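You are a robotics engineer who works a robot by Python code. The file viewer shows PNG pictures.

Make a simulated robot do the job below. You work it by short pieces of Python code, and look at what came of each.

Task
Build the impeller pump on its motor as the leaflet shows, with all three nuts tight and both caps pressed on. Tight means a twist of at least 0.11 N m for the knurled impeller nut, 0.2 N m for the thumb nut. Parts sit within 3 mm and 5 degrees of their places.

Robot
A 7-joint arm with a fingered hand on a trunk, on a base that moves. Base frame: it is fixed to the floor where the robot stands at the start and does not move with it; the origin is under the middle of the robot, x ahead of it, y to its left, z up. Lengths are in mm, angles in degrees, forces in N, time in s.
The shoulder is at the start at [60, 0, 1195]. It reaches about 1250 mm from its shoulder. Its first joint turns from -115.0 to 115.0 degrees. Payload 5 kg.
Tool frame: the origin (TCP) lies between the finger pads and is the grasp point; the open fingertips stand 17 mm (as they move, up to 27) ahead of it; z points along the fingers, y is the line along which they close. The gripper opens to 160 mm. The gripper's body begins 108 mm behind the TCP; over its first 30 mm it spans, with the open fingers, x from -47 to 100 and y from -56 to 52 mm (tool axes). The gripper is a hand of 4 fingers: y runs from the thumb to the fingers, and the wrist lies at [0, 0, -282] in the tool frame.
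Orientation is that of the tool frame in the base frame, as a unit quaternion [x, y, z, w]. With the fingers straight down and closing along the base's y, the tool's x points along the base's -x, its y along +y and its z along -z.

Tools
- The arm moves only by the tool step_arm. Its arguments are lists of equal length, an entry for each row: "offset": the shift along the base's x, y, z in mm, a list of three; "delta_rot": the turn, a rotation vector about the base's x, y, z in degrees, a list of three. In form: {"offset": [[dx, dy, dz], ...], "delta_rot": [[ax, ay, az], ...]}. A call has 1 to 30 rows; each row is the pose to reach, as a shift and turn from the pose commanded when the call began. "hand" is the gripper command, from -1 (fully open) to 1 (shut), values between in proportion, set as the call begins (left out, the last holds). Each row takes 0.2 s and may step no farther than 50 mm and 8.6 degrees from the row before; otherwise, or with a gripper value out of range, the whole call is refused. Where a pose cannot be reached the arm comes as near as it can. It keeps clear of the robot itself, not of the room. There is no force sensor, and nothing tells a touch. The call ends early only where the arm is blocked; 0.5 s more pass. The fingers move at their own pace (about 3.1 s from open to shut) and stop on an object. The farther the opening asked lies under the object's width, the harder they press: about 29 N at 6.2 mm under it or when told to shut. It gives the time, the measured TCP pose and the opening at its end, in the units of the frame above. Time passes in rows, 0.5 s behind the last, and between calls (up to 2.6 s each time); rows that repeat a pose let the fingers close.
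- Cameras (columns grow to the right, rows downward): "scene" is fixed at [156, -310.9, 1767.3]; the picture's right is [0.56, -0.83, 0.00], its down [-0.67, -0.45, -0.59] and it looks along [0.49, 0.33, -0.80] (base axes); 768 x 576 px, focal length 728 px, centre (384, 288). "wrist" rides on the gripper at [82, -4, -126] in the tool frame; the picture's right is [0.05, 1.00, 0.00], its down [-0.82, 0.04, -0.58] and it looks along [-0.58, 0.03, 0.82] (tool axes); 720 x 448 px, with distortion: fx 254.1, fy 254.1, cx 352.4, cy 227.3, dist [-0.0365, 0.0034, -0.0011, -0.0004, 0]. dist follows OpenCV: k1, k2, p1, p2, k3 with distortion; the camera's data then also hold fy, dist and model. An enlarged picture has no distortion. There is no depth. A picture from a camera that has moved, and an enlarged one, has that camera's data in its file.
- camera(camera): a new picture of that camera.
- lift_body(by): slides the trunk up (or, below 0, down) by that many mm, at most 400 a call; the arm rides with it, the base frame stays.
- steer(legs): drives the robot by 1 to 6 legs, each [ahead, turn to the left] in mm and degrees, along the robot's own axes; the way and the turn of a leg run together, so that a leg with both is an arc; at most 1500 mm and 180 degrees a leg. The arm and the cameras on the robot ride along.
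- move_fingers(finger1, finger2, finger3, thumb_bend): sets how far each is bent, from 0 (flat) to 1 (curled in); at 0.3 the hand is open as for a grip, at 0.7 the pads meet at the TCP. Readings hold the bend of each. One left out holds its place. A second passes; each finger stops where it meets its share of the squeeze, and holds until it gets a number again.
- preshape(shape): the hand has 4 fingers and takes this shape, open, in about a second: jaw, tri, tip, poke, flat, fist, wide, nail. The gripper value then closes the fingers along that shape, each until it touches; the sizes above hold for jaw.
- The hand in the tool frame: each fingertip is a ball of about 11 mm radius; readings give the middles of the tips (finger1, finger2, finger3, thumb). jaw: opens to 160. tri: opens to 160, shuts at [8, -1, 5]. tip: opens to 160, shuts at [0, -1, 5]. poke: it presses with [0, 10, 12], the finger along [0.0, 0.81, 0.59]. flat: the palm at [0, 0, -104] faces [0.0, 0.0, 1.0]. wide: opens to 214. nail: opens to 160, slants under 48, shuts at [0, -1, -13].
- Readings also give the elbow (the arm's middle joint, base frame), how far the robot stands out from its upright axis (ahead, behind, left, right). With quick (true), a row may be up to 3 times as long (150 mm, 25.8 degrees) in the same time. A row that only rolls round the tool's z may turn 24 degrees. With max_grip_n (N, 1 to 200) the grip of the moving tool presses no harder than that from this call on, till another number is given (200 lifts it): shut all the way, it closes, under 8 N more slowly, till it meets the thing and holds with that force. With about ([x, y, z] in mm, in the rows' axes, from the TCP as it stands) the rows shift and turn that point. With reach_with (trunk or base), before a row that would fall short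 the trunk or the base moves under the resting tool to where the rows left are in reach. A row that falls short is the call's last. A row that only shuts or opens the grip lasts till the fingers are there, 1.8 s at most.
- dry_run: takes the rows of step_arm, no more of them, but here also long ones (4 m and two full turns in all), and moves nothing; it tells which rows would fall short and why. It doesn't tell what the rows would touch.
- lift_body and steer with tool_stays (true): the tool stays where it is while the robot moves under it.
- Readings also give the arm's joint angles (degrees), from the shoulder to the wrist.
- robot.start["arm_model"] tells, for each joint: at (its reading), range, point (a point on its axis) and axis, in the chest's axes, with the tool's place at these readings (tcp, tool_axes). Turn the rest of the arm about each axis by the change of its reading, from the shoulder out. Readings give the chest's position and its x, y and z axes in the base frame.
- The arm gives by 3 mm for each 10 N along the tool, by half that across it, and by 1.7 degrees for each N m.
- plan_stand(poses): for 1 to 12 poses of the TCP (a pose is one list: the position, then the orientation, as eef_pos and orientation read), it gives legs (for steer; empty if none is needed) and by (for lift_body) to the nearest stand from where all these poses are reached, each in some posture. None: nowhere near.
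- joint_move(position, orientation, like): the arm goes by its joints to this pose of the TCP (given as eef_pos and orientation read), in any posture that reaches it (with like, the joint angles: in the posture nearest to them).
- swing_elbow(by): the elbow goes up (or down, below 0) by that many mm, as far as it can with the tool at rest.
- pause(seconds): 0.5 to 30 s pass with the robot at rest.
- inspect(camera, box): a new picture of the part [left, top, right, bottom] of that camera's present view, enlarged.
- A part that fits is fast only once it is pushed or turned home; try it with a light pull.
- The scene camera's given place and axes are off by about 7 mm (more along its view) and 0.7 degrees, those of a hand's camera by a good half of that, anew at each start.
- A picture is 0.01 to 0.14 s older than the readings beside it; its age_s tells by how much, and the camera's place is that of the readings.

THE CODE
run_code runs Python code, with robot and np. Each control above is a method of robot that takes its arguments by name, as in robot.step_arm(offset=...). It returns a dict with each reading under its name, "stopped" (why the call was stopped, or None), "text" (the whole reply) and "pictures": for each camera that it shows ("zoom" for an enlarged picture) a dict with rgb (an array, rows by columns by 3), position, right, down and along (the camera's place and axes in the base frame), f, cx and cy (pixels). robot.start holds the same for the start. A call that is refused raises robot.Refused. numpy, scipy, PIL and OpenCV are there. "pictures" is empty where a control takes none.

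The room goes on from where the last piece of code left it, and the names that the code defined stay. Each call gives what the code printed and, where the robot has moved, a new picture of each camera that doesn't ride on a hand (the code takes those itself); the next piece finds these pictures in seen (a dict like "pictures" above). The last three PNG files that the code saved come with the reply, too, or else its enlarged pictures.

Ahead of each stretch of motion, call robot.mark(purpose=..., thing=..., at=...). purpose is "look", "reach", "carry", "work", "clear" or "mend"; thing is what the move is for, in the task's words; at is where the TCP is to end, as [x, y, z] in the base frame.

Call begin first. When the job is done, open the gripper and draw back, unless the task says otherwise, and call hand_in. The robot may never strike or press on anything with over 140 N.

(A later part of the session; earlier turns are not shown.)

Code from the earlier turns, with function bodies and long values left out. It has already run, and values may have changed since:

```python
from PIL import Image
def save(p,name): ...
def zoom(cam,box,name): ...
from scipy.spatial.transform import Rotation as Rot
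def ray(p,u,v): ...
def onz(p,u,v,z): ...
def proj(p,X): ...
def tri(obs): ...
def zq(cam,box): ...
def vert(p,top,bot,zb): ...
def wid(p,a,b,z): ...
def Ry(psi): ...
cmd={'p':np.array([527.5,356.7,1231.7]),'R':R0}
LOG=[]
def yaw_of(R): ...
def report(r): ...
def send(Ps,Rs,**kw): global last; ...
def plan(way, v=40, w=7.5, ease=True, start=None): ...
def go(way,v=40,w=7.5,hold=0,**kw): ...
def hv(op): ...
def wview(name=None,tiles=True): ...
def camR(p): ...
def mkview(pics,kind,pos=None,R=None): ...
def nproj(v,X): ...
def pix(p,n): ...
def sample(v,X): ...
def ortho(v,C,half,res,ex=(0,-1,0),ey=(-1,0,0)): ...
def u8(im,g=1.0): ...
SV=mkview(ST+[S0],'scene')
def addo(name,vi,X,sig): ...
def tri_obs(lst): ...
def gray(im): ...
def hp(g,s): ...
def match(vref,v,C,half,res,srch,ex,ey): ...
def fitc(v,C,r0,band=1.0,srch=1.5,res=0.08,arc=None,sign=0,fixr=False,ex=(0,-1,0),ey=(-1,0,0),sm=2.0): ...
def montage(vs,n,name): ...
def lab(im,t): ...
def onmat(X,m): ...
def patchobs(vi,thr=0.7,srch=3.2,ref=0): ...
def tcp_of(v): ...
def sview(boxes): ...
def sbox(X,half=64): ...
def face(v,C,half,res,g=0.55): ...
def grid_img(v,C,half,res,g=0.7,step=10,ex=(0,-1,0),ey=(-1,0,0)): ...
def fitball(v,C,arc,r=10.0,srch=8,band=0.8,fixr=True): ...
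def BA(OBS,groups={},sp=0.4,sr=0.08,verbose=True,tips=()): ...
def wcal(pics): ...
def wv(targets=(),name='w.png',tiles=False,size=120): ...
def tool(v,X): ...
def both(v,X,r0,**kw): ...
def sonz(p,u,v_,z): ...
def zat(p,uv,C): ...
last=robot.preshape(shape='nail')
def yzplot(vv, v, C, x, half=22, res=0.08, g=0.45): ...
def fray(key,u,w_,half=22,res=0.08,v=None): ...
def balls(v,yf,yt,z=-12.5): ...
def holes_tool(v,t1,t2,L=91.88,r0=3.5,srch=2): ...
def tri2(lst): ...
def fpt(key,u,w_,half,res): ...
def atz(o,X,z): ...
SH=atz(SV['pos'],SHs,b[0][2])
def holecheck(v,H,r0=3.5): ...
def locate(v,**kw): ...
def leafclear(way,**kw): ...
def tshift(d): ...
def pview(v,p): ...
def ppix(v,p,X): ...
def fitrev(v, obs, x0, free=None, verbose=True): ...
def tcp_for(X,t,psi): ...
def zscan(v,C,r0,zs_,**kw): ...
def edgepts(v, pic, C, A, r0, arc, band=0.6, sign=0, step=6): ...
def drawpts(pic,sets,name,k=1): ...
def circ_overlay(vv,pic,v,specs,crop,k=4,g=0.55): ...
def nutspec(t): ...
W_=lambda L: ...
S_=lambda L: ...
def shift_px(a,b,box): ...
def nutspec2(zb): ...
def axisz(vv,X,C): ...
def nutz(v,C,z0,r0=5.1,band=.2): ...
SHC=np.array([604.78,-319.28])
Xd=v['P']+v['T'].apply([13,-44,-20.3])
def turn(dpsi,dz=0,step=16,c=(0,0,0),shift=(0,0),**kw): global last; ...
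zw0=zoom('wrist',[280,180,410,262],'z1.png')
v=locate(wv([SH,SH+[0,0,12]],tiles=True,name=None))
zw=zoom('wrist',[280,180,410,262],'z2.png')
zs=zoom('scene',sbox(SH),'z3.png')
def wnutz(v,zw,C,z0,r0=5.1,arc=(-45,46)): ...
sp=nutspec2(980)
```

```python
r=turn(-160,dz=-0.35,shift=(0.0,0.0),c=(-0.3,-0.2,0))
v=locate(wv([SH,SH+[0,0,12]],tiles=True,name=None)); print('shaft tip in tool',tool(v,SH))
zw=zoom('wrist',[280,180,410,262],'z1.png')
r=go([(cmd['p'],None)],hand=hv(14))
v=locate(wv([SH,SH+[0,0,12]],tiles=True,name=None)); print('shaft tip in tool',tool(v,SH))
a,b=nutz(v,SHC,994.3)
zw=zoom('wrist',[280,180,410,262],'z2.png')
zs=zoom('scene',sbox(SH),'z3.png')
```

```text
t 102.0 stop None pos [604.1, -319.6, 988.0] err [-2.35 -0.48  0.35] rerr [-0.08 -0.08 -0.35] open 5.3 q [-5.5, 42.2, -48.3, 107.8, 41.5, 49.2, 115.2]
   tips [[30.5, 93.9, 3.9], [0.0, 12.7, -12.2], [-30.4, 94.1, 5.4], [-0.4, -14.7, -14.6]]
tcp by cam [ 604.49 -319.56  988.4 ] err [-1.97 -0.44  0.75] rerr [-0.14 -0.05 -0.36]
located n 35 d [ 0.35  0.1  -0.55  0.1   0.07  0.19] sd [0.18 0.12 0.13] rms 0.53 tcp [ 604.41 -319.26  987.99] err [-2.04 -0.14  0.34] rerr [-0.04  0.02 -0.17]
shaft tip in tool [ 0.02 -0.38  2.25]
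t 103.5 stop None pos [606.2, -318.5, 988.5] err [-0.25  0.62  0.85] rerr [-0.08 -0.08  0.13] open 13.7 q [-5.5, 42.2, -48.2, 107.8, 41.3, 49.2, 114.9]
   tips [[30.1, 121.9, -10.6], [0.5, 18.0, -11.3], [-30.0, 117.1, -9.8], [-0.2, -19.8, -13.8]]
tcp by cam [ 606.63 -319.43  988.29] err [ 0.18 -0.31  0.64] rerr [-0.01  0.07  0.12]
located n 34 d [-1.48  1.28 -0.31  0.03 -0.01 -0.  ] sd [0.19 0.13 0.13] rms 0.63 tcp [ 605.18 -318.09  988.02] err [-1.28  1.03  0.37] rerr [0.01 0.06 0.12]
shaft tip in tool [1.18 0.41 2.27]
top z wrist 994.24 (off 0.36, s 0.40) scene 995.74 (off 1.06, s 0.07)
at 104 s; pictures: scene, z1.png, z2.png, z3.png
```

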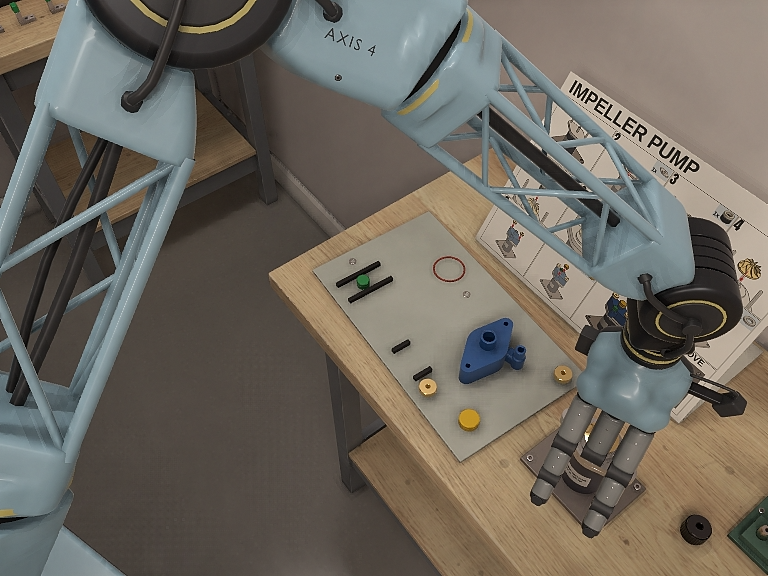

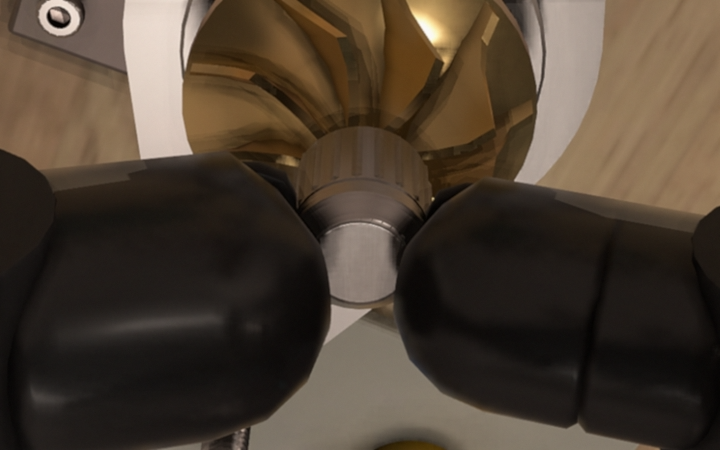

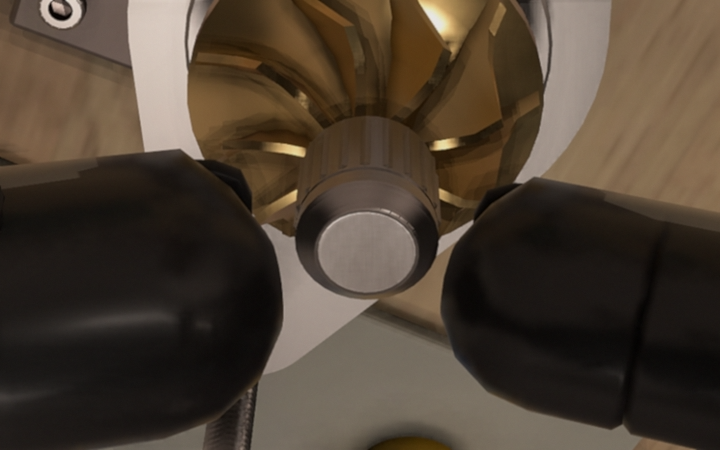

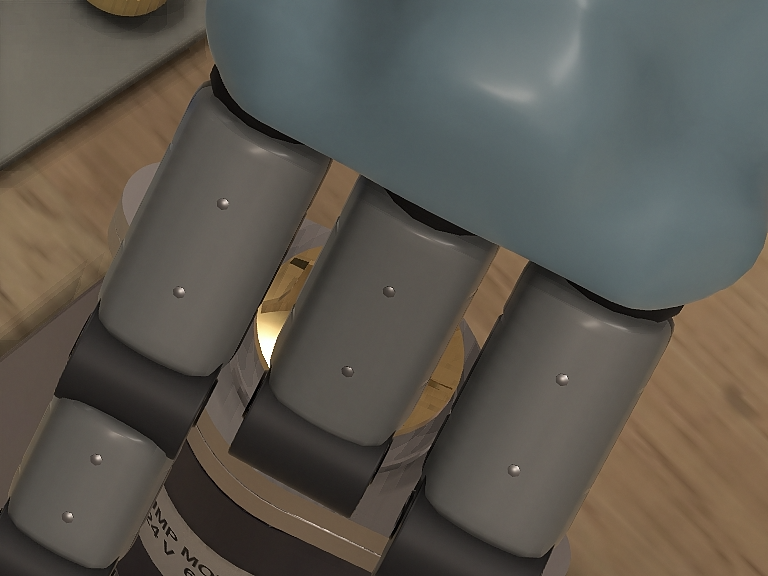

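```python
def windback(psi,pos,lift=3.0,step=24,**kw):
    global last
    d=psi-PS['psi']; n=int(np.ceil(abs(d)/step))+1; w_=np.ones(n); w_[0]=w_[-1]=0.5; s=np.cumsum(w_)/w_.sum()
    dp=np.array(pos,float)-cmd['p']; bump=np.clip(np.minimum(np.arange(1,n+1),np.arange(n-1,-1,-1))/2,0,1)*lift
    r=robot.step_arm(offset=[list(map(float,dp*x+[0,0,b])) for x,b in zip(s,bump)],delta_rot=[[0.,0.,float(d*x)] for x in s],**kw)
    cmd['p']=np.array(pos,float); cmd['R']=Ry(psi); PS['psi']=psi; last=r; report(r)
    if r['stopped']: print(r['text'])
    return r
PS={'psi':36-305}
try: r=windback(36,[605.9,-319.1,988.0],step=22)
except robot.Refused as e: print('refused',e)
v=locate(wv([SH,SH+[0,0,12]],tiles=True,name=None)); print('shaft tip in tool',tool(v,SH))
a,b=nutz(v,SHC,994.3)
zw=zoom('wrist',[280,180,410,262],'z2.png')
zs=zoom('scene',sbox(SH),'z3.png')
```

```text
t 107.2 stop None pos [606.0, -318.6, 988.0] err [0.1 0.5 0. ] rerr [-0.07 -0.14  0.36] open 13.7 q [50.4, 34.7, 25.9, 108.0, -21.9, 42.1, -138.3]
   tips [[30.3, 118.4, -9.9], [0.5, 18.0, -11.3], [-30.1, 123.3, -13.1], [-0.2, -19.8, -13.8]]
tcp by cam [ 605.68 -319.3   987.51] err [-0.22 -0.2  -0.49] rerr [-0.   -0.1   0.15]
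located n 47 d [-0.3   0.86  0.24 -0.05  0.07  0.06] sd [0.19 0.15 0.16] rms 0.46 tcp [ 605.17 -318.49  987.63] err [-0.73  0.61 -0.37] rerr [-0.05 -0.03  0.2 ]
shaft tip in tool [ 0.77 -0.41  1.89]
top z wrist 994.19 (off 0.20, s 0.29) scene 994.30 (off 0.07, s 0.32)
at 107 s; pictures: scene, z2.png, z3.png
```

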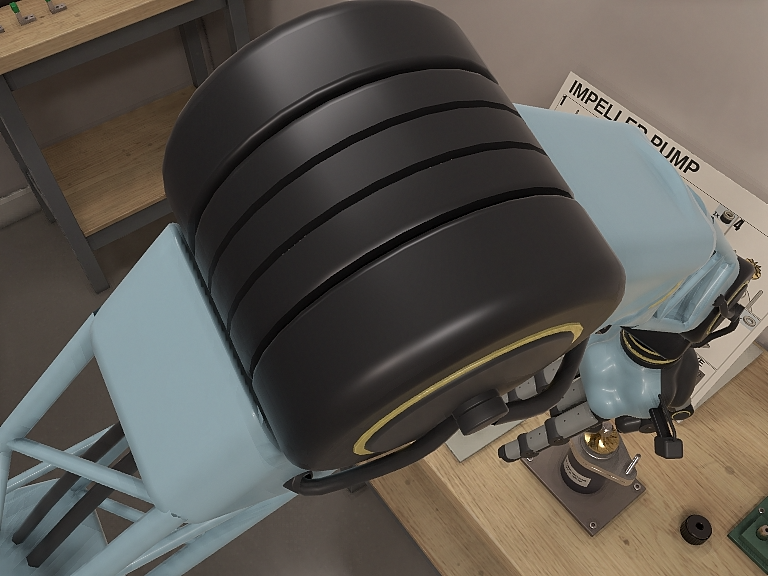

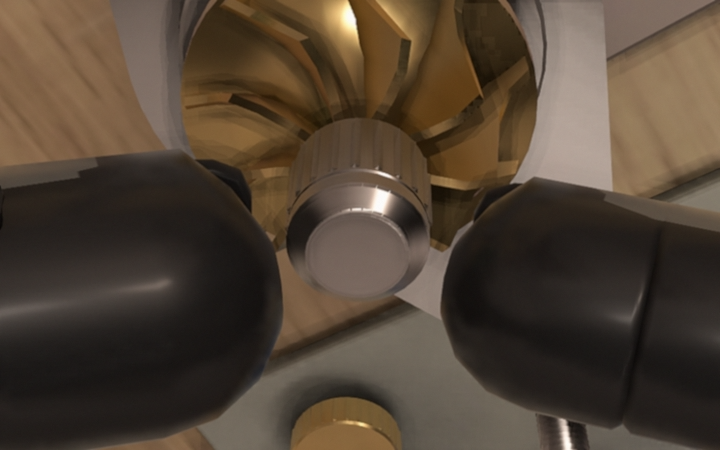

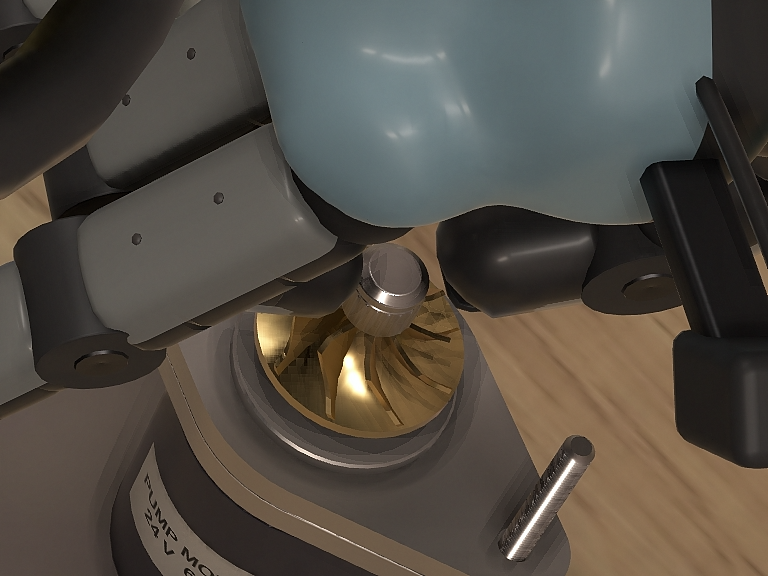

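```python
def spin(psi,pos,step=20,pre=1,lift=0.0,c=(0,0,0),**kw):
    # roll to yaw psi while the tool point c goes to pos (commanded frame); pre rows let the fingers act first
    global last
    d=psi-PS['psi']; n=int(np.ceil(abs(d)/step))+1; w_=np.ones(n); w_[0]=w_[-1]=0.5; s=np.cumsum(w_)/w_.sum()
    ab=cmd['R'].apply(c); dp=np.array(pos,float)-(cmd['p']+ab); bump=np.clip(np.minimum(np.arange(1,n+1),np.arange(n-1,-1,-1))/2,0,1)*lift
    if np.any(ab): kw['about']=list(map(float,ab))
    r=robot.step_arm(offset=[[0.,0.,0.]]*pre+[list(map(float,dp*x+[0,0,b])) for x,b in zip(s,bump)],delta_rot=[[0.,0.,0.]]*pre+[[0.,0.,float(d*x)] for x in s],**kw)
    cmd['R']=Ry(psi); cmd['p']=np.array(pos,float)-cmd['R'].apply(c); PS['psi']=psi; last=r; report(r)
    if r['stopped']: print(r['text'])
    return r
r=go([([605.6,-319.6,988.1],None)],hand=1,max_grip_n=6)
r=spin(-272,[606.3,-319.6,987.8],pre=0,c=(-0.1,-0.3,0))
v=locate(wv([SH,SH+[0,0,12]],tiles=True,name=None)); print('shaft tip in tool',tool(v,SH))
zw=zoom('wrist',[280,180,410,262],'z1.png')
r=spin(36,[605.6,-319.6,988.1],step=22,lift=3,hand=hv(14))
v=locate(wv([SH,SH+[0,0,12]],tiles=True,name=None)); print('shaft tip in tool',tool(v,SH))
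a,b=nutz(v,SHC,993.6)
zw=zoom('wrist',[280,180,410,262],'z2.png')
zs=zoom('scene',sbox(SH),'z3.png')
```

```text
t 108.5 stop None pos [604.1, -318.8, 989.5] err [-1.5  0.8  1.4] rerr [-0.07 -0.14  0.11] open 4.7 q [50.5, 34.6, 26.0, 108.0, -21.7, 42.0, -138.3]
   tips [[30.0, 110.3, -3.0], [0.2, 13.5, -10.7], [-29.8, 106.9, -1.2], [0.3, -15.7, -14.3]]
t 112.3 stop None pos [605.3, -320.3, 987.5] err [-0.7  -0.61 -0.3 ] rerr [ 0.24 -0.09 -0.43] open 3.9 q [-5.8, 42.5, -49.1, 107.8, 42.4, 49.8, 117.3]
   tips [[29.9, 108.0, -0.9], [0.2, 13.5, -10.7], [-29.9, 100.6, 3.6], [-0.6, -15.8, -13.2]]
tcp by cam [ 604.42 -319.96  988.69] err [-1.58 -0.27  0.89] rerr [ 0.2  -0.02 -0.36]
located n 35 d [-0.22  0.58 -0.78  0.04 -0.09  0.1 ] sd [0.17 0.12 0.13] rms 0.46 tcp [ 604.26 -319.29  987.97] err [-1.74  0.4   0.17] rerr [ 0.24 -0.11 -0.26]
shaft tip in tool [-0.03 -0.52  2.22]
t 117.0 stop None pos [605.1, -320.6, 987.8] err [-0.5 -1.  -0.3] rerr [-0.14  0.07  0.36] open 14.7 q [50.4, 34.6, 26.0, 107.8, -22.0, 42.5, -138.4]
   tips [[29.7, 123.4, -13.1], [0.5, 18.3, -12.5], [-29.1, 124.2, -14.9], [-0.5, -19.8, -13.2]]
tcp by cam [ 604.94 -319.97  987.01] err [-0.66 -0.37 -1.09] rerr [-0.15  0.14  0.38]
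located n 47 d [-0.96 -0.18  1.03  0.06 -0.03  0.05] sd [0.2  0.16 0.16] rms 0.52 tcp [ 604.   -319.96  988.13] err [-1.6  -0.36  0.03] rerr [-0.09  0.11  0.43]
shaft tip in tool [-1.05  0.09  2.38]
top z wrist 993.52 (off 0.19, s 0.29) scene 993.66 (off 0.07, s 0.39)
at 117 s; pictures: scene, z1.png, z2.png, z3.png
```

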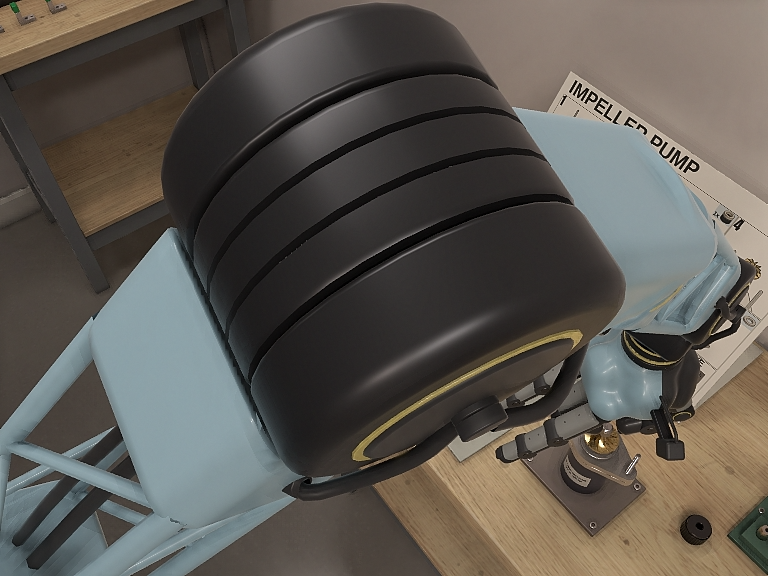

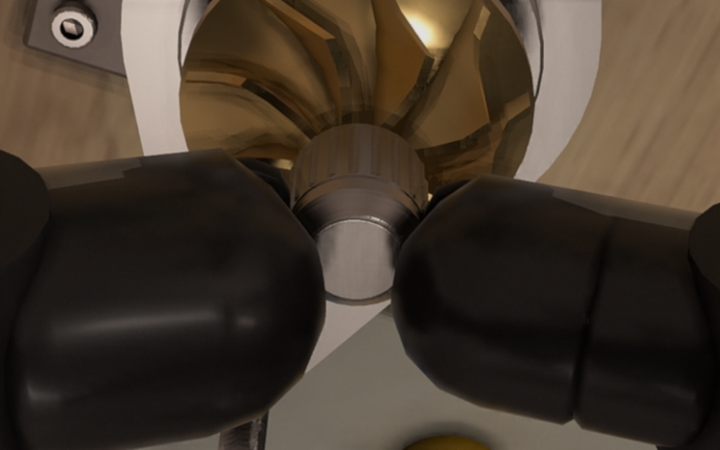

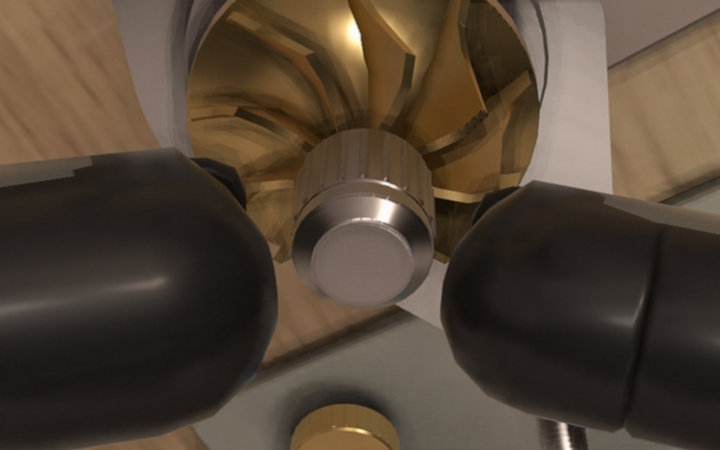

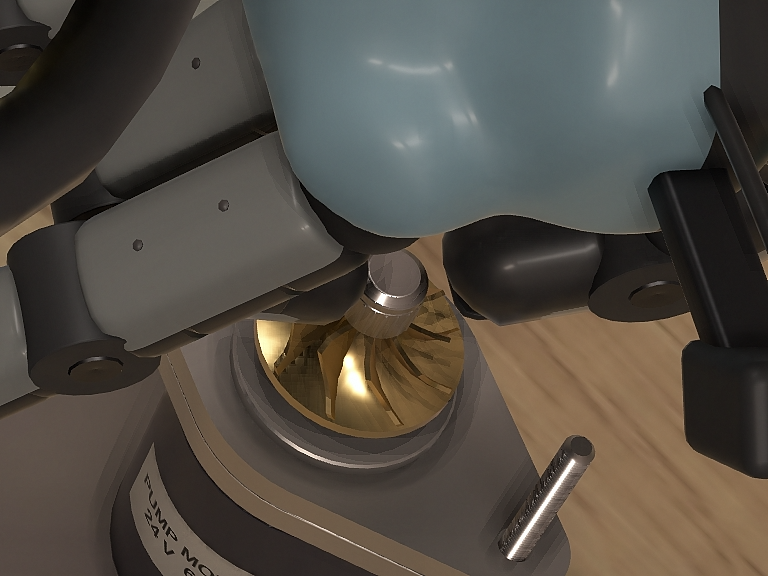

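```python
r=spin(-272,[606.3,-319.6,987.6],pre=1,c=(-0.1,-0.3,0),hand=1,max_grip_n=6)
v=locate(wv([SH,SH+[0,0,12]],tiles=True,name=None)); print('shaft tip in tool',tool(v,SH))
zw=zoom('wrist',[280,180,410,262],'z1.png')
r=spin(36,[605.9,-319.4,987.7],step=22,lift=3,hand=hv(14))
v=locate(wv([SH,SH+[0,0,12]],tiles=True,name=None)); print('shaft tip in tool',tool(v,SH))
a,b=nutz(v,SHC,993.0)
zw=zoom('wrist',[280,180,410,262],'z2.png')
zs=zoom('scene',sbox(SH),'z3.png')
```

```text
t 121.7 stop None pos [605.3, -320.3, 987.6] err [-0.7  -0.61  0.  ] rerr [-0.16  0.16 -0.75] open 5.7 q [-6.4, 42.9, -49.7, 107.8, 42.6, 49.8, 117.7]
   tips [[29.4, 93.9, 4.9], [0.3, 14.0, -11.1], [-30.5, 95.4, 3.9], [0.3, -16.0, -13.6]]
tcp by cam [ 605.33 -320.09  988.65] err [-0.67 -0.4   1.05] rerr [-0.18  0.13 -0.67]
located n 34 d [-0.88  0.6  -0.7   0.06  0.05  0.02] sd [0.17 0.12 0.13] rms 0.42 tcp [ 604.29 -319.35  988.03] err [-1.7   0.34  0.43] rerr [-0.12  0.18 -0.64]
shaft tip in tool [-0.1  -0.5   2.29]
t 126.4 stop None pos [605.9, -319.4, 987.6] err [ 0.   0.  -0.1] rerr [0.07 0.14 0.36] open 12.8 q [50.2, 34.6, 25.6, 107.8, -21.2, 42.4, -138.9]
   tips [[29.9, 124.8, -15.0], [-0.2, 18.4, -11.1], [-29.5, 125.6, -14.9], [-0.6, -20.4, -13.9]]
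tcp by cam [ 605.51 -319.01  987.68] err [-0.39  0.39 -0.02] rerr [0.17 0.06 0.26]
located n 46 d [-1.1   0.18  0.38  0.01 -0.03  0.04] sd [0.19 0.15 0.16] rms 0.43 tcp [ 604.46 -318.76  988.11] err [-1.44  0.64  0.41] rerr [0.18 0.03 0.29]
shaft tip in tool [ 0.04 -0.62  2.36]
top z wrist 992.87 (off 0.14, s 0.30) scene 993.10 (off 0.11, s 0.34)
at 126 s; pictures: scene, z1.png, z2.png, z3.png
```

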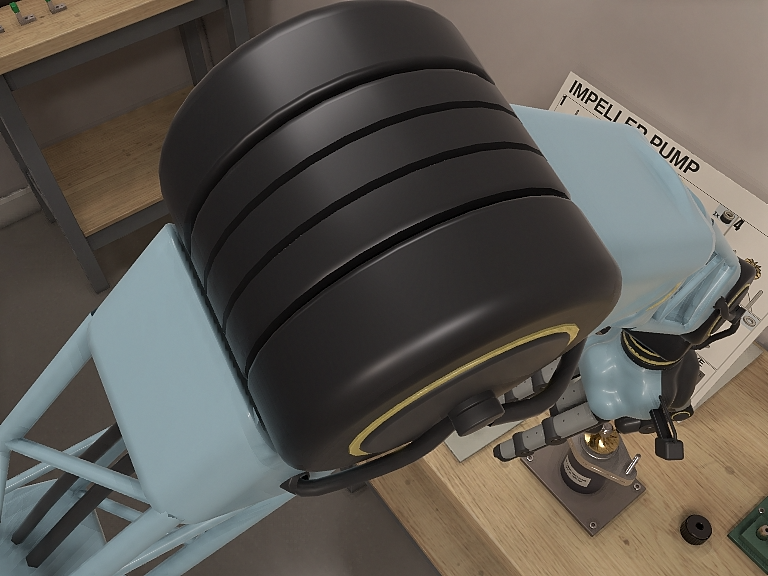

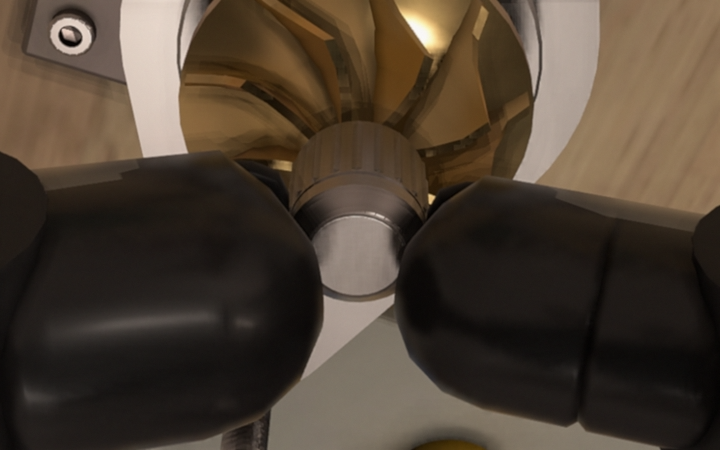

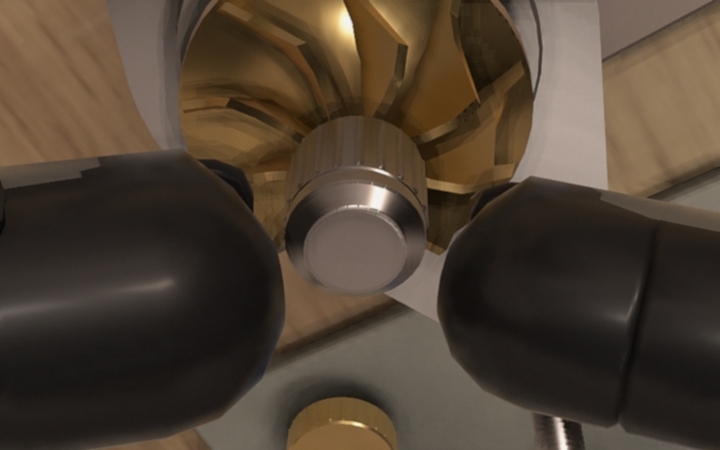

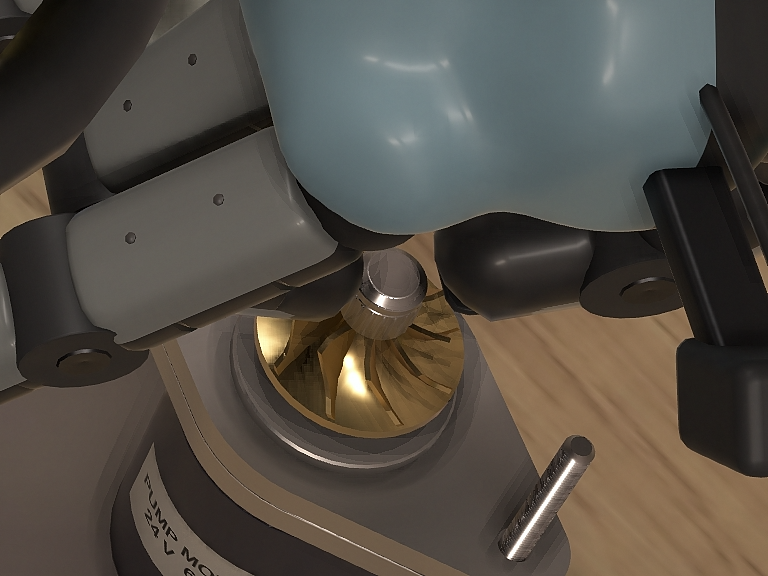

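```python
r=spin(-272,[606.3,-319.6,987.3],pre=1,c=(-0.1,-0.3,0),hand=1,max_grip_n=6)
v=locate(wv([SH,SH+[0,0,12]],tiles=True,name=None)); print('shaft tip in tool',tool(v,SH))
zw=zoom('wrist',[280,180,410,262],'z1.png')
r=go([(cmd['p'],None)],hand=hv(14))
v=locate(wv([SH,SH+[0,0,12]],tiles=True,name=None)); print('shaft tip in tool',tool(v,SH))
a,b=nutz(v,SHC,992.4)
zw=zoom('wrist',[280,180,410,262],'z2.png')
```

```text
t 131.1 stop None pos [604.7, -319.6, 987.1] err [-1.3   0.09 -0.2 ] rerr [-0.08 -0.08 -0.27] open 5.4 q [-6.5, 43.1, -50.0, 107.9, 43.1, 50.0, 116.7]
   tips [[30.6, 95.0, 4.5], [0.2, 13.2, -10.3], [-30.1, 94.8, 5.1], [-0.4, -16.5, -14.2]]
tcp by cam [ 604.9  -319.97  987.85] err [-1.09 -0.28  0.55] rerr [ 0.11 -0.03 -0.34]
located n 35 d [-0.8   0.4  -0.26 -0.01  0.08  0.09] sd [0.17 0.12 0.13] rms 0.44 tcp [ 603.81 -319.58  987.59] err [-2.18  0.11  0.29] rerr [ 0.1   0.05 -0.25]
shaft tip in tool [-0.34 -0.96  1.84]
t 132.6 stop None pos [605.4, -318.4, 987.5] err [-0.6   1.29  0.2 ] rerr [-0.08 -0.08  0.06] open 14.5 q [-6.4, 43.1, -49.9, 107.8, 43.0, 50.0, 116.5]
   tips [[30.1, 122.7, -13.7], [0.1, 18.0, -11.2], [-30.3, 123.2, -12.5], [1.0, -19.8, -13.9]]
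tcp by cam [ 605.16 -319.92  988.36] err [-0.84 -0.23  1.06] rerr [ 0.04 -0.03 -0.01]
located n 34 d [-0.09  0.92 -0.92  0.04  0.06  0.06] sd [0.19 0.12 0.13] rms 0.63 tcp [ 604.84 -318.91  987.5 ] err [-1.15  0.78  0.2 ] rerr [0.08 0.03 0.05]
shaft tip in tool [0.37 0.04 1.75]
top z wrist 992.35 (off 0.29, s 0.40) scene 990.52 (off 0.17, s 0.07)
at 133 s; pictures: scene, z1.png, z2.png
```

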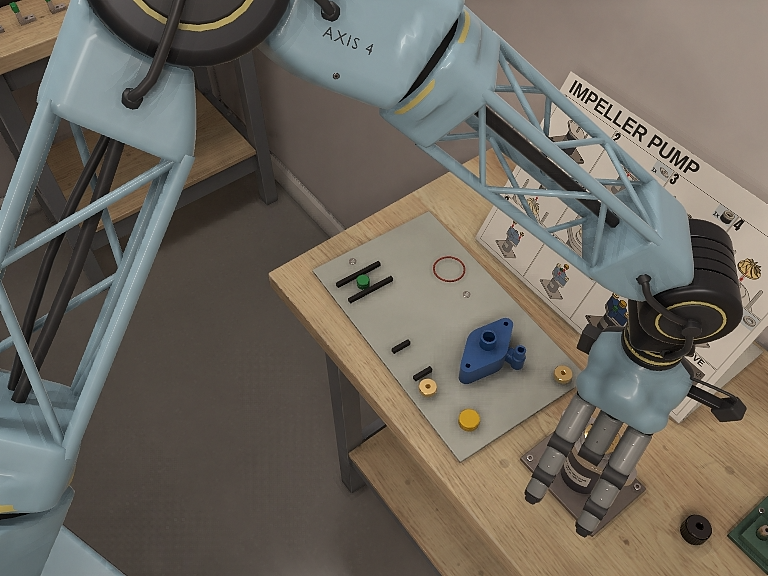

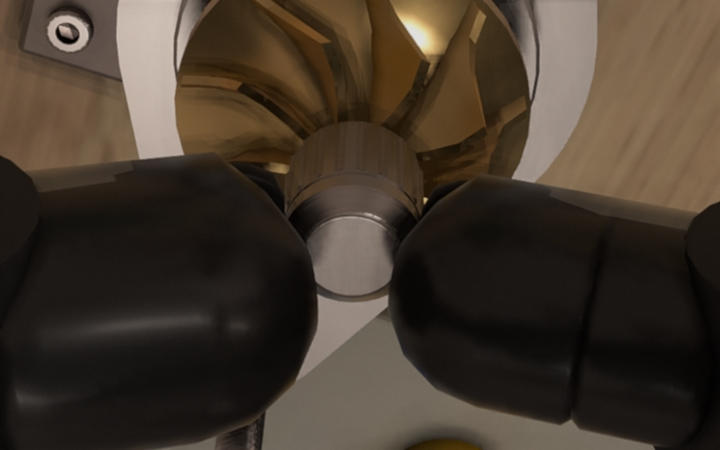

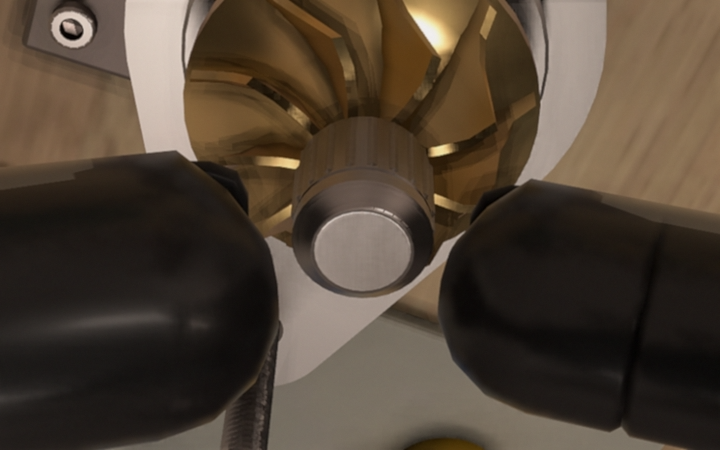

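```python
r=spin(-52,[606.6,-319.5,990],step=22,lift=1.5,pre=0,hand=hv(21))
r=go([([606.6,-319.5,979.2],None)],v=6)
v=locate(wv([SH,SH+[0,0,12]],tiles=True,name=None)); print('shaft tip in tool',tool(v,SH))
a,b=nutz(v,SHC,992.4)
zw=zoom('wrist',[280,200,410,282],'z2.png')
zs=zoom('scene',sbox(SH),'z3.png')
```

```text
t 135.4 stop None pos [606.2, -318.6, 990.3] err [-0.4  0.9  0.3] rerr [-0.21  0.1   0.41] open 19.9 q [32.8, 32.1, 3.3, 107.7, -2.9, 40.2, -66.2]
   tips [[30.2, 123.7, -13.7], [0.1, 21.2, -12.4], [-30.3, 123.5, -15.5], [0.2, -22.4, -14.2]]
t 136.3 stop None pos [605.4, -320.0, 977.8] err [-1.2 -0.5 -1.4] rerr [-0.21  0.1   0.05] open 19.9 q [32.8, 32.9, 3.2, 108.0, -2.9, 39.1, -65.9]
   tips [[30.2, 123.7, -13.7], [0.1, 21.2, -12.4], [-30.3, 123.5, -15.5], [0.2, -22.4, -14.2]]
tcp by cam [ 606.21 -319.18  978.94] err [-0.39  0.32 -0.26] rerr [ 0.   -0.04  0.07]
located n 24 d [-1.45 -0.05 -0.16 -0.12  0.02  0.05] sd [0.3  0.19 0.25] rms 1.01 tcp [ 604.78 -319.45  978.89] err [-1.82  0.05 -0.31] rerr [-0.12 -0.02  0.13]
shaft tip in tool [ 0.12  0.11 -6.85]
top z wrist 992.16 (off 0.18, s 0.32) scene 992.39 (off 0.03, s 0.34)
at 136 s; pictures: scene, z2.png, z3.png
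```

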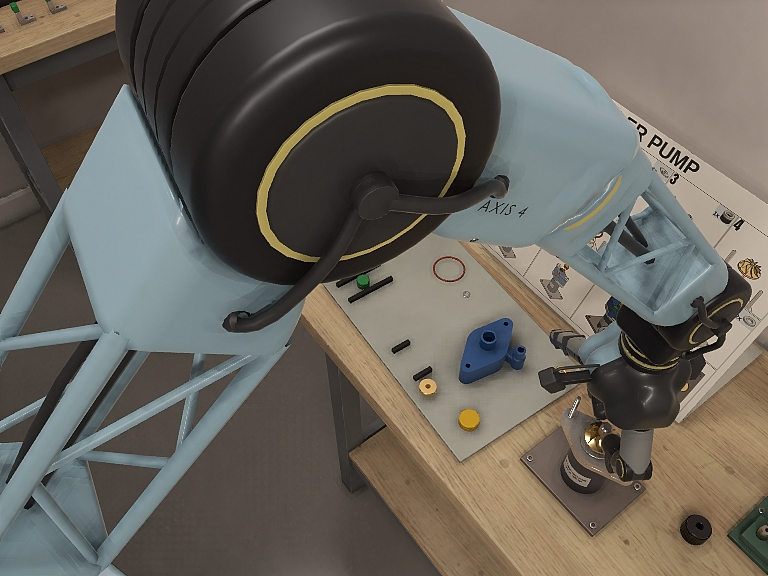

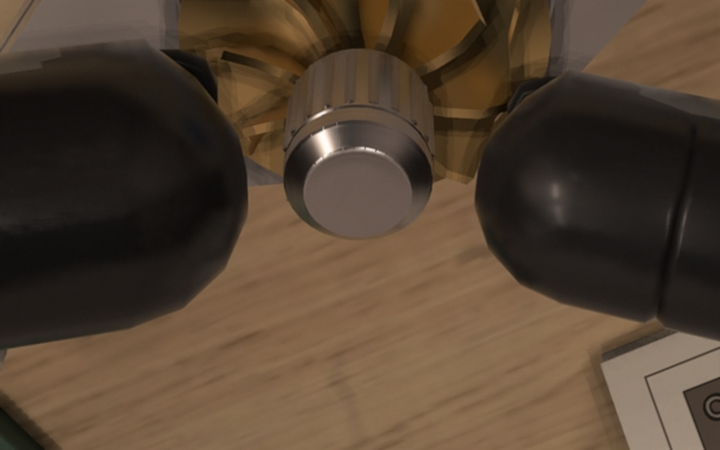

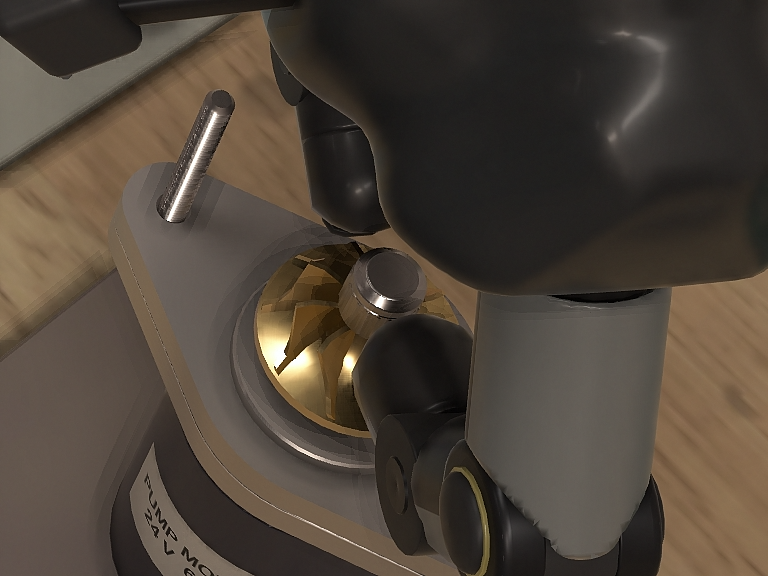

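```python
def wz(box=(290,205,400,274)):
    return zq('wrist',list(box))
SEQ=[]
def snap(t):
    p=wz(); SEQ.append((t,p,last)); return p
def showseq(n0=0,name='o.png',n=2):
    montage([lab(u8(p['rgb'].astype(np.float32),0.65).copy(),t) for t,p,_ in SEQ[n0:]],n,name)
snap('open')
r=go([(cmd['p']+[0,0,-0.4],None)],hand=1,max_grip_n=22,hold=2); snap('grip')
r=spin(-97,cmd['p'],step=10,pre=0); snap('-97')
showseq()
```

```text
t 138.1 stop None pos [606.3, -318.8, 978.1] err [-0.3  0.7 -0.7] rerr [-0.21  0.1   0.05] open 7.9 q [32.7, 32.9, 3.2, 107.9, -2.9, 39.2, -65.9]
   tips [[29.8, 100.4, 2.0], [-0.2, 13.4, -12.0], [-29.9, 101.6, 2.3], [0.4, -16.0, -15.0]]
t 139.7 stop None pos [606.5, -319.1, 978.0] err [-0.1  0.4 -0.8] rerr [ 0.01  0.16 -0.06] open 7.8 q [23.2, 33.3, -9.0, 107.7, 7.5, 39.8, -29.4]
   tips [[30.3, 95.1, 3.9], [-0.2, 13.4, -12.0], [-30.4, 94.0, 4.6], [0.4, -16.0, -15.0]]
at 140 s; pictures: scene, o.png
```

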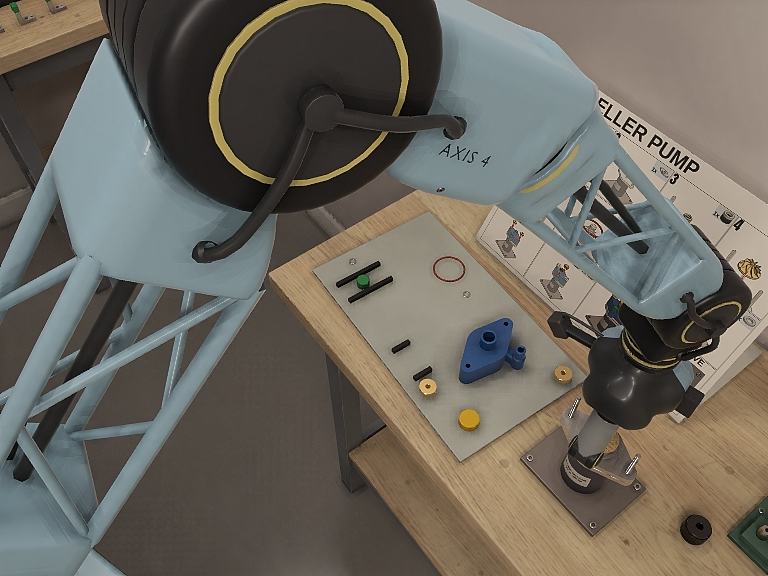

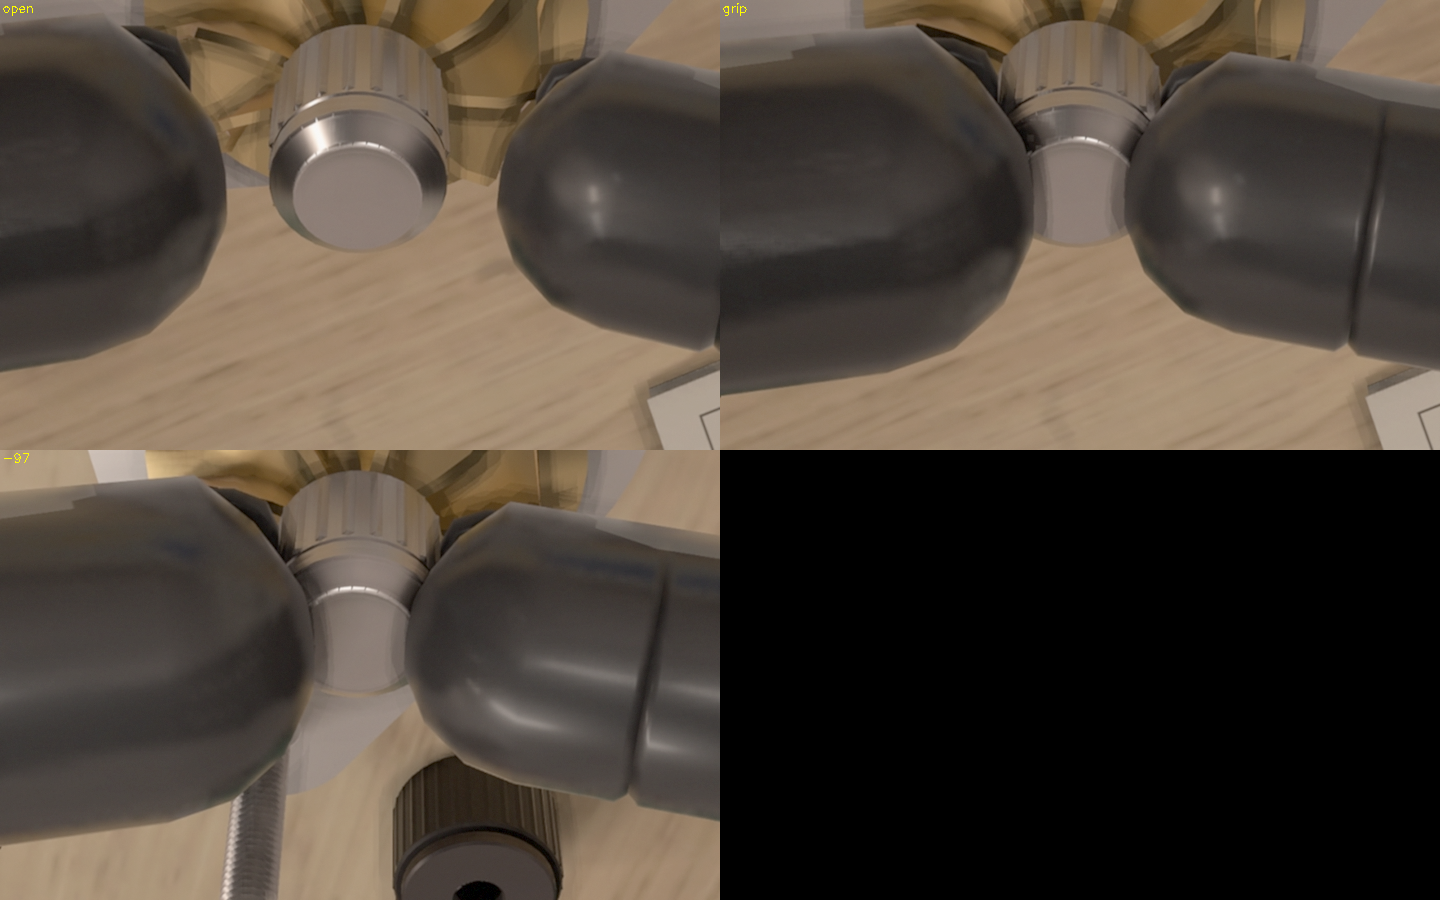

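```python
r=spin(-166,cmd['p']+[0,0,-0.15],step=10,pre=0); snap('-166')
showseq(2)
```

```text
t 141.7 stop None pos [605.8, -319.3, 979.3] err [-0.8   0.2   0.65] rerr [-0.1  -0.13 -0.11] open 7.8 q [10.5, 35.4, -25.7, 107.9, 22.3, 41.4, 27.1]
   tips [[30.3, 95.1, 3.9], [-0.2, 13.4, -12.0], [-30.4, 94.0, 4.6], [0.4, -16.0, -15.0]]
at 142 s; pictures: scene, o.png
```

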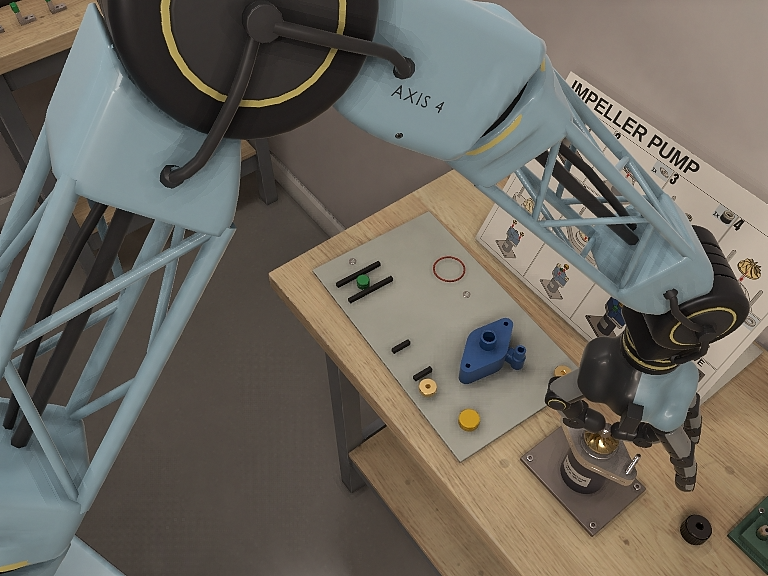

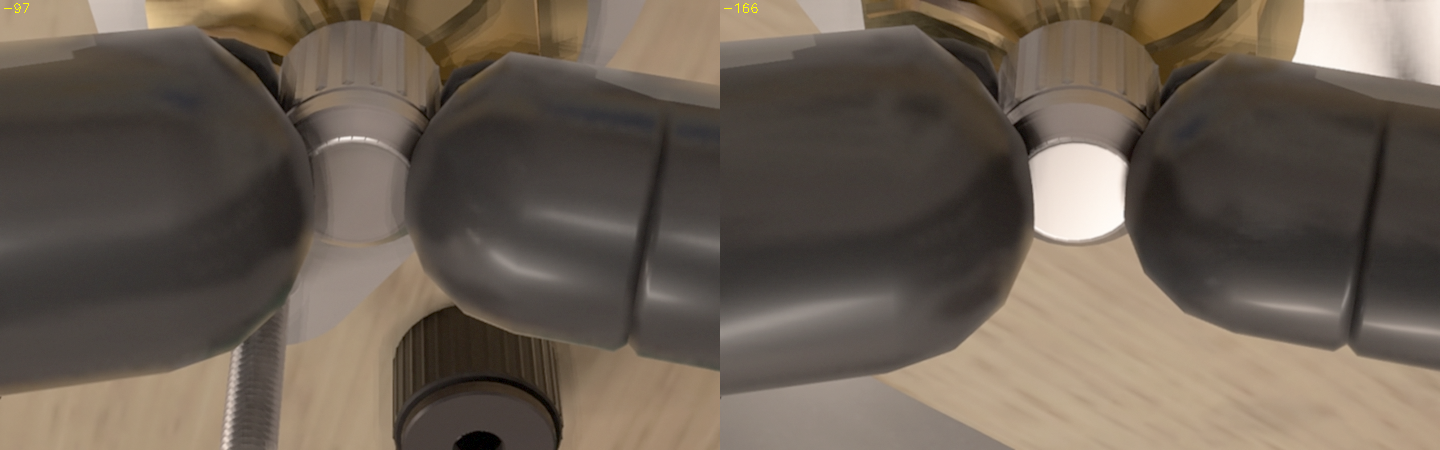

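```python
n0=len(SEQ); pz=cmd['p'].copy()
r=spin(-52,pz+[0,0,-0.1],step=22,pre=1,hand=hv(20))
v=locate(wv([SH,SH+[0,0,12]],tiles=True,name=None)); print('shaft tip in tool',tool(v,SH)); a,b=nutz(v,SHC,992.0)
zs=zoom('scene',sbox(SH),'z3.png')
r=go([(cmd['p'],None)],hand=1,max_grip_n=22); snap('grip')
r=spin(-166,cmd['p']+[0,0,-0.2],step=12,pre=0); snap('-166')
showseq(n0)
```

```text
t 144.8 stop None pos [606.6, -319.3, 978.8] err [0.   0.2  0.25] rerr [-0.15 -0.05  0.15] open 20.9 q [32.8, 32.9, 3.4, 108.0, -3.2, 39.0, -65.8]
   tips [[29.7, 125.2, -14.8], [0.5, 20.9, -11.7], [-29.8, 125.9, -14.7], [0.4, -23.3, -13.9]]
tcp by cam [ 606.52 -320.01  978.7 ] err [-0.08 -0.51  0.15] rerr [-0.23 -0.06  0.15]
located n 20 d [-1.57  0.36  0.04  0.01 -0.03  0.1 ] sd [0.3  0.2  0.25] rms 1.06 tcp [ 605.12 -319.53  978.75] err [-1.48 -0.03  0.2 ] rerr [-0.21 -0.08  0.25]
shaft tip in tool [ 0.38 -0.11 -6.99]
top z wrist 991.93 (off 0.15, s 0.32) scene 992.14 (off 0.05, s 0.34)
t 146.1 stop None pos [606.6, -318.9, 979.3] err [0.   0.6  0.75] rerr [-0.26 -0.    0.05] open 8.2 q [32.8, 32.9, 3.3, 108.0, -3.1, 39.0, -65.7]
   tips [[29.4, 112.1, -4.9], [0.9, 13.9, -13.3], [-29.8, 112.0, -4.8], [0.3, -17.4, -14.8]]
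t 148.7 stop None pos [605.9, -319.0, 979.5] err [-0.7   0.5   1.15] rerr [ 0.04 -0.34 -0.11] open 7.7 q [10.7, 35.4, -25.4, 108.0, 22.3, 41.3, 27.1]
   tips [[30.5, 99.1, 3.4], [0.3, 13.8, -12.2], [-29.7, 94.8, 3.9], [0.0, -15.9, -15.5]]
at 149 s; pictures: scene, z3.png, o.png
```

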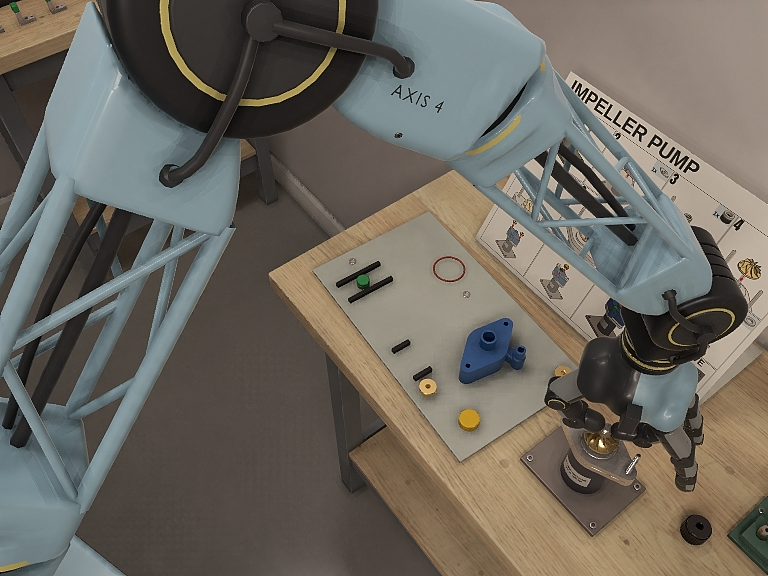

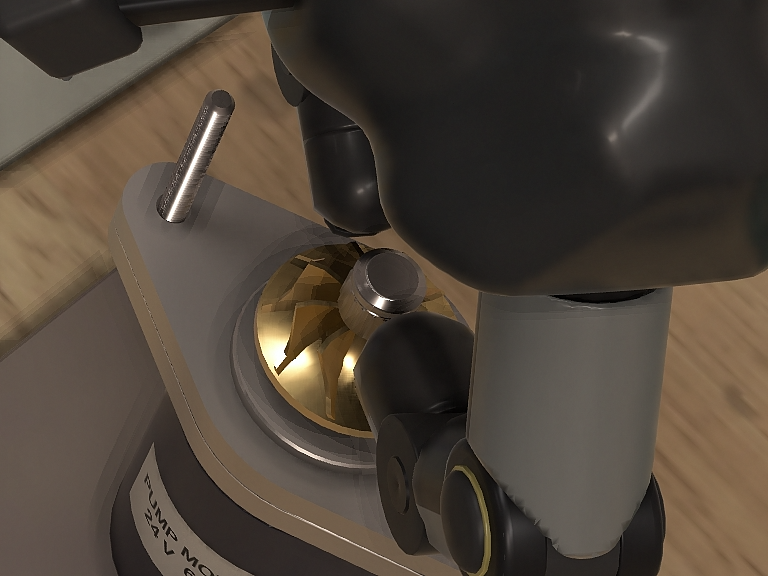

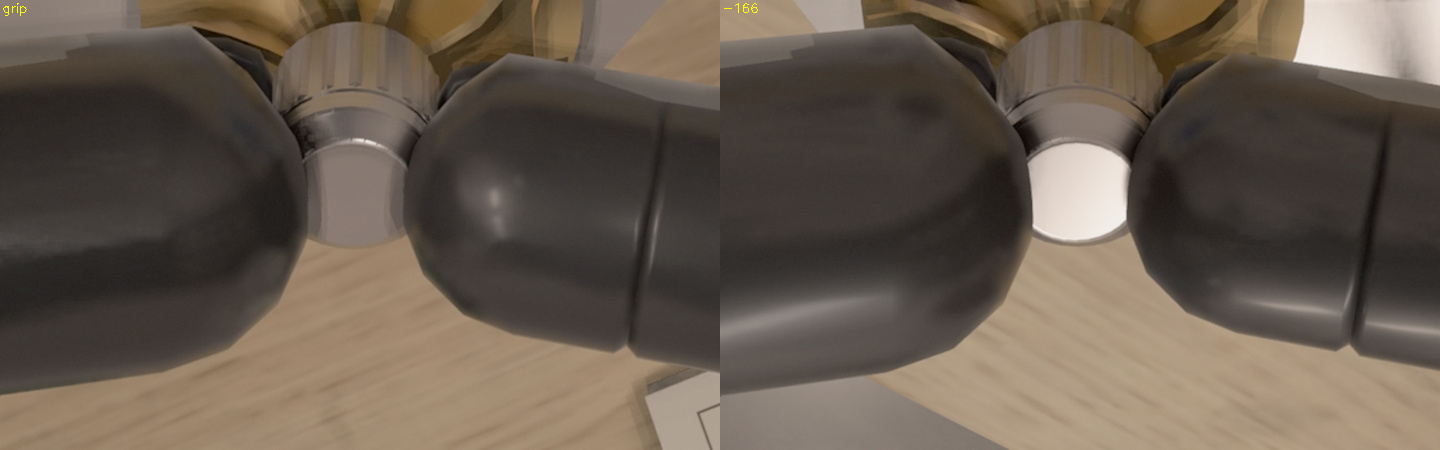

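```python
n0=len(SEQ); pz=cmd['p'].copy()
r=spin(-52,pz+[0,0,-0.1],step=22,pre=1,hand=hv(20))
v=locate(wv([SH,SH+[0,0,12]],tiles=True,name=None)); print('shaft tip in tool',tool(v,SH)); a,b=nutz(v,SHC,991.8)
zs=zoom('scene',sbox(SH),'z3.png')
r=go([(cmd['p'],None)],hand=1,max_grip_n=22); snap('grip')
r=spin(-166,cmd['p']+[0,0,-0.2],step=12,pre=0); snap('-166')
showseq(n0)
```

```text
t 151.6 stop None pos [605.8, -320.0, 977.9] err [-0.8  -0.5  -0.35] rerr [0.   0.   0.05] open 19.8 q [32.3, 33.1, 2.6, 107.9, -2.4, 39.2, -66.4]
   tips [[30.7, 124.7, -15.4], [-0.2, 20.2, -11.7], [-29.8, 124.0, -14.5], [-0.1, -22.9, -13.7]]
tcp by cam [ 606.5  -321.32  977.73] err [-0.1  -1.82 -0.52] rerr [0.04 0.13 0.05]
located n 21 d [-1.87  0.96  0.01 -0.03  0.03  0.07] sd [0.35 0.24 0.27] rms 0.91 tcp [ 604.63 -320.36  977.74] err [-1.97 -0.86 -0.51] rerr [0.01 0.17 0.13]
shaft tip in tool [ 0.77  0.78 -8.01]
top z wrist 991.98 (off 0.13, s 0.33) scene 991.98 (off 0.00, s 0.37)
t 153.0 stop None pos [606.8, -317.9, 976.8] err [ 0.2   1.6  -1.45] rerr [-0.16  0.2  -0.21] open 7.6 q [32.2, 33.1, 2.5, 107.8, -2.4, 39.2, -66.1]
   tips [[29.5, 111.9, -4.6], [-0.2, 14.4, -12.7], [-30.1, 112.9, -5.1], [0.0, -15.6, -15.2]]
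t 155.6 stop None pos [604.9, -320.5, 979.8] err [-1.7  -1.    1.75] rerr [ 0.36 -0.07 -0.33] open 7.1 q [11.1, 35.3, -25.2, 107.8, 22.1, 41.8, 27.2]
   tips [[30.2, 93.7, 5.2], [-0.6, 13.0, -12.0], [-30.1, 94.7, 4.1], [0.0, -15.6, -15.2]]
at 156 s; pictures: scene, z3.png, o.png
```

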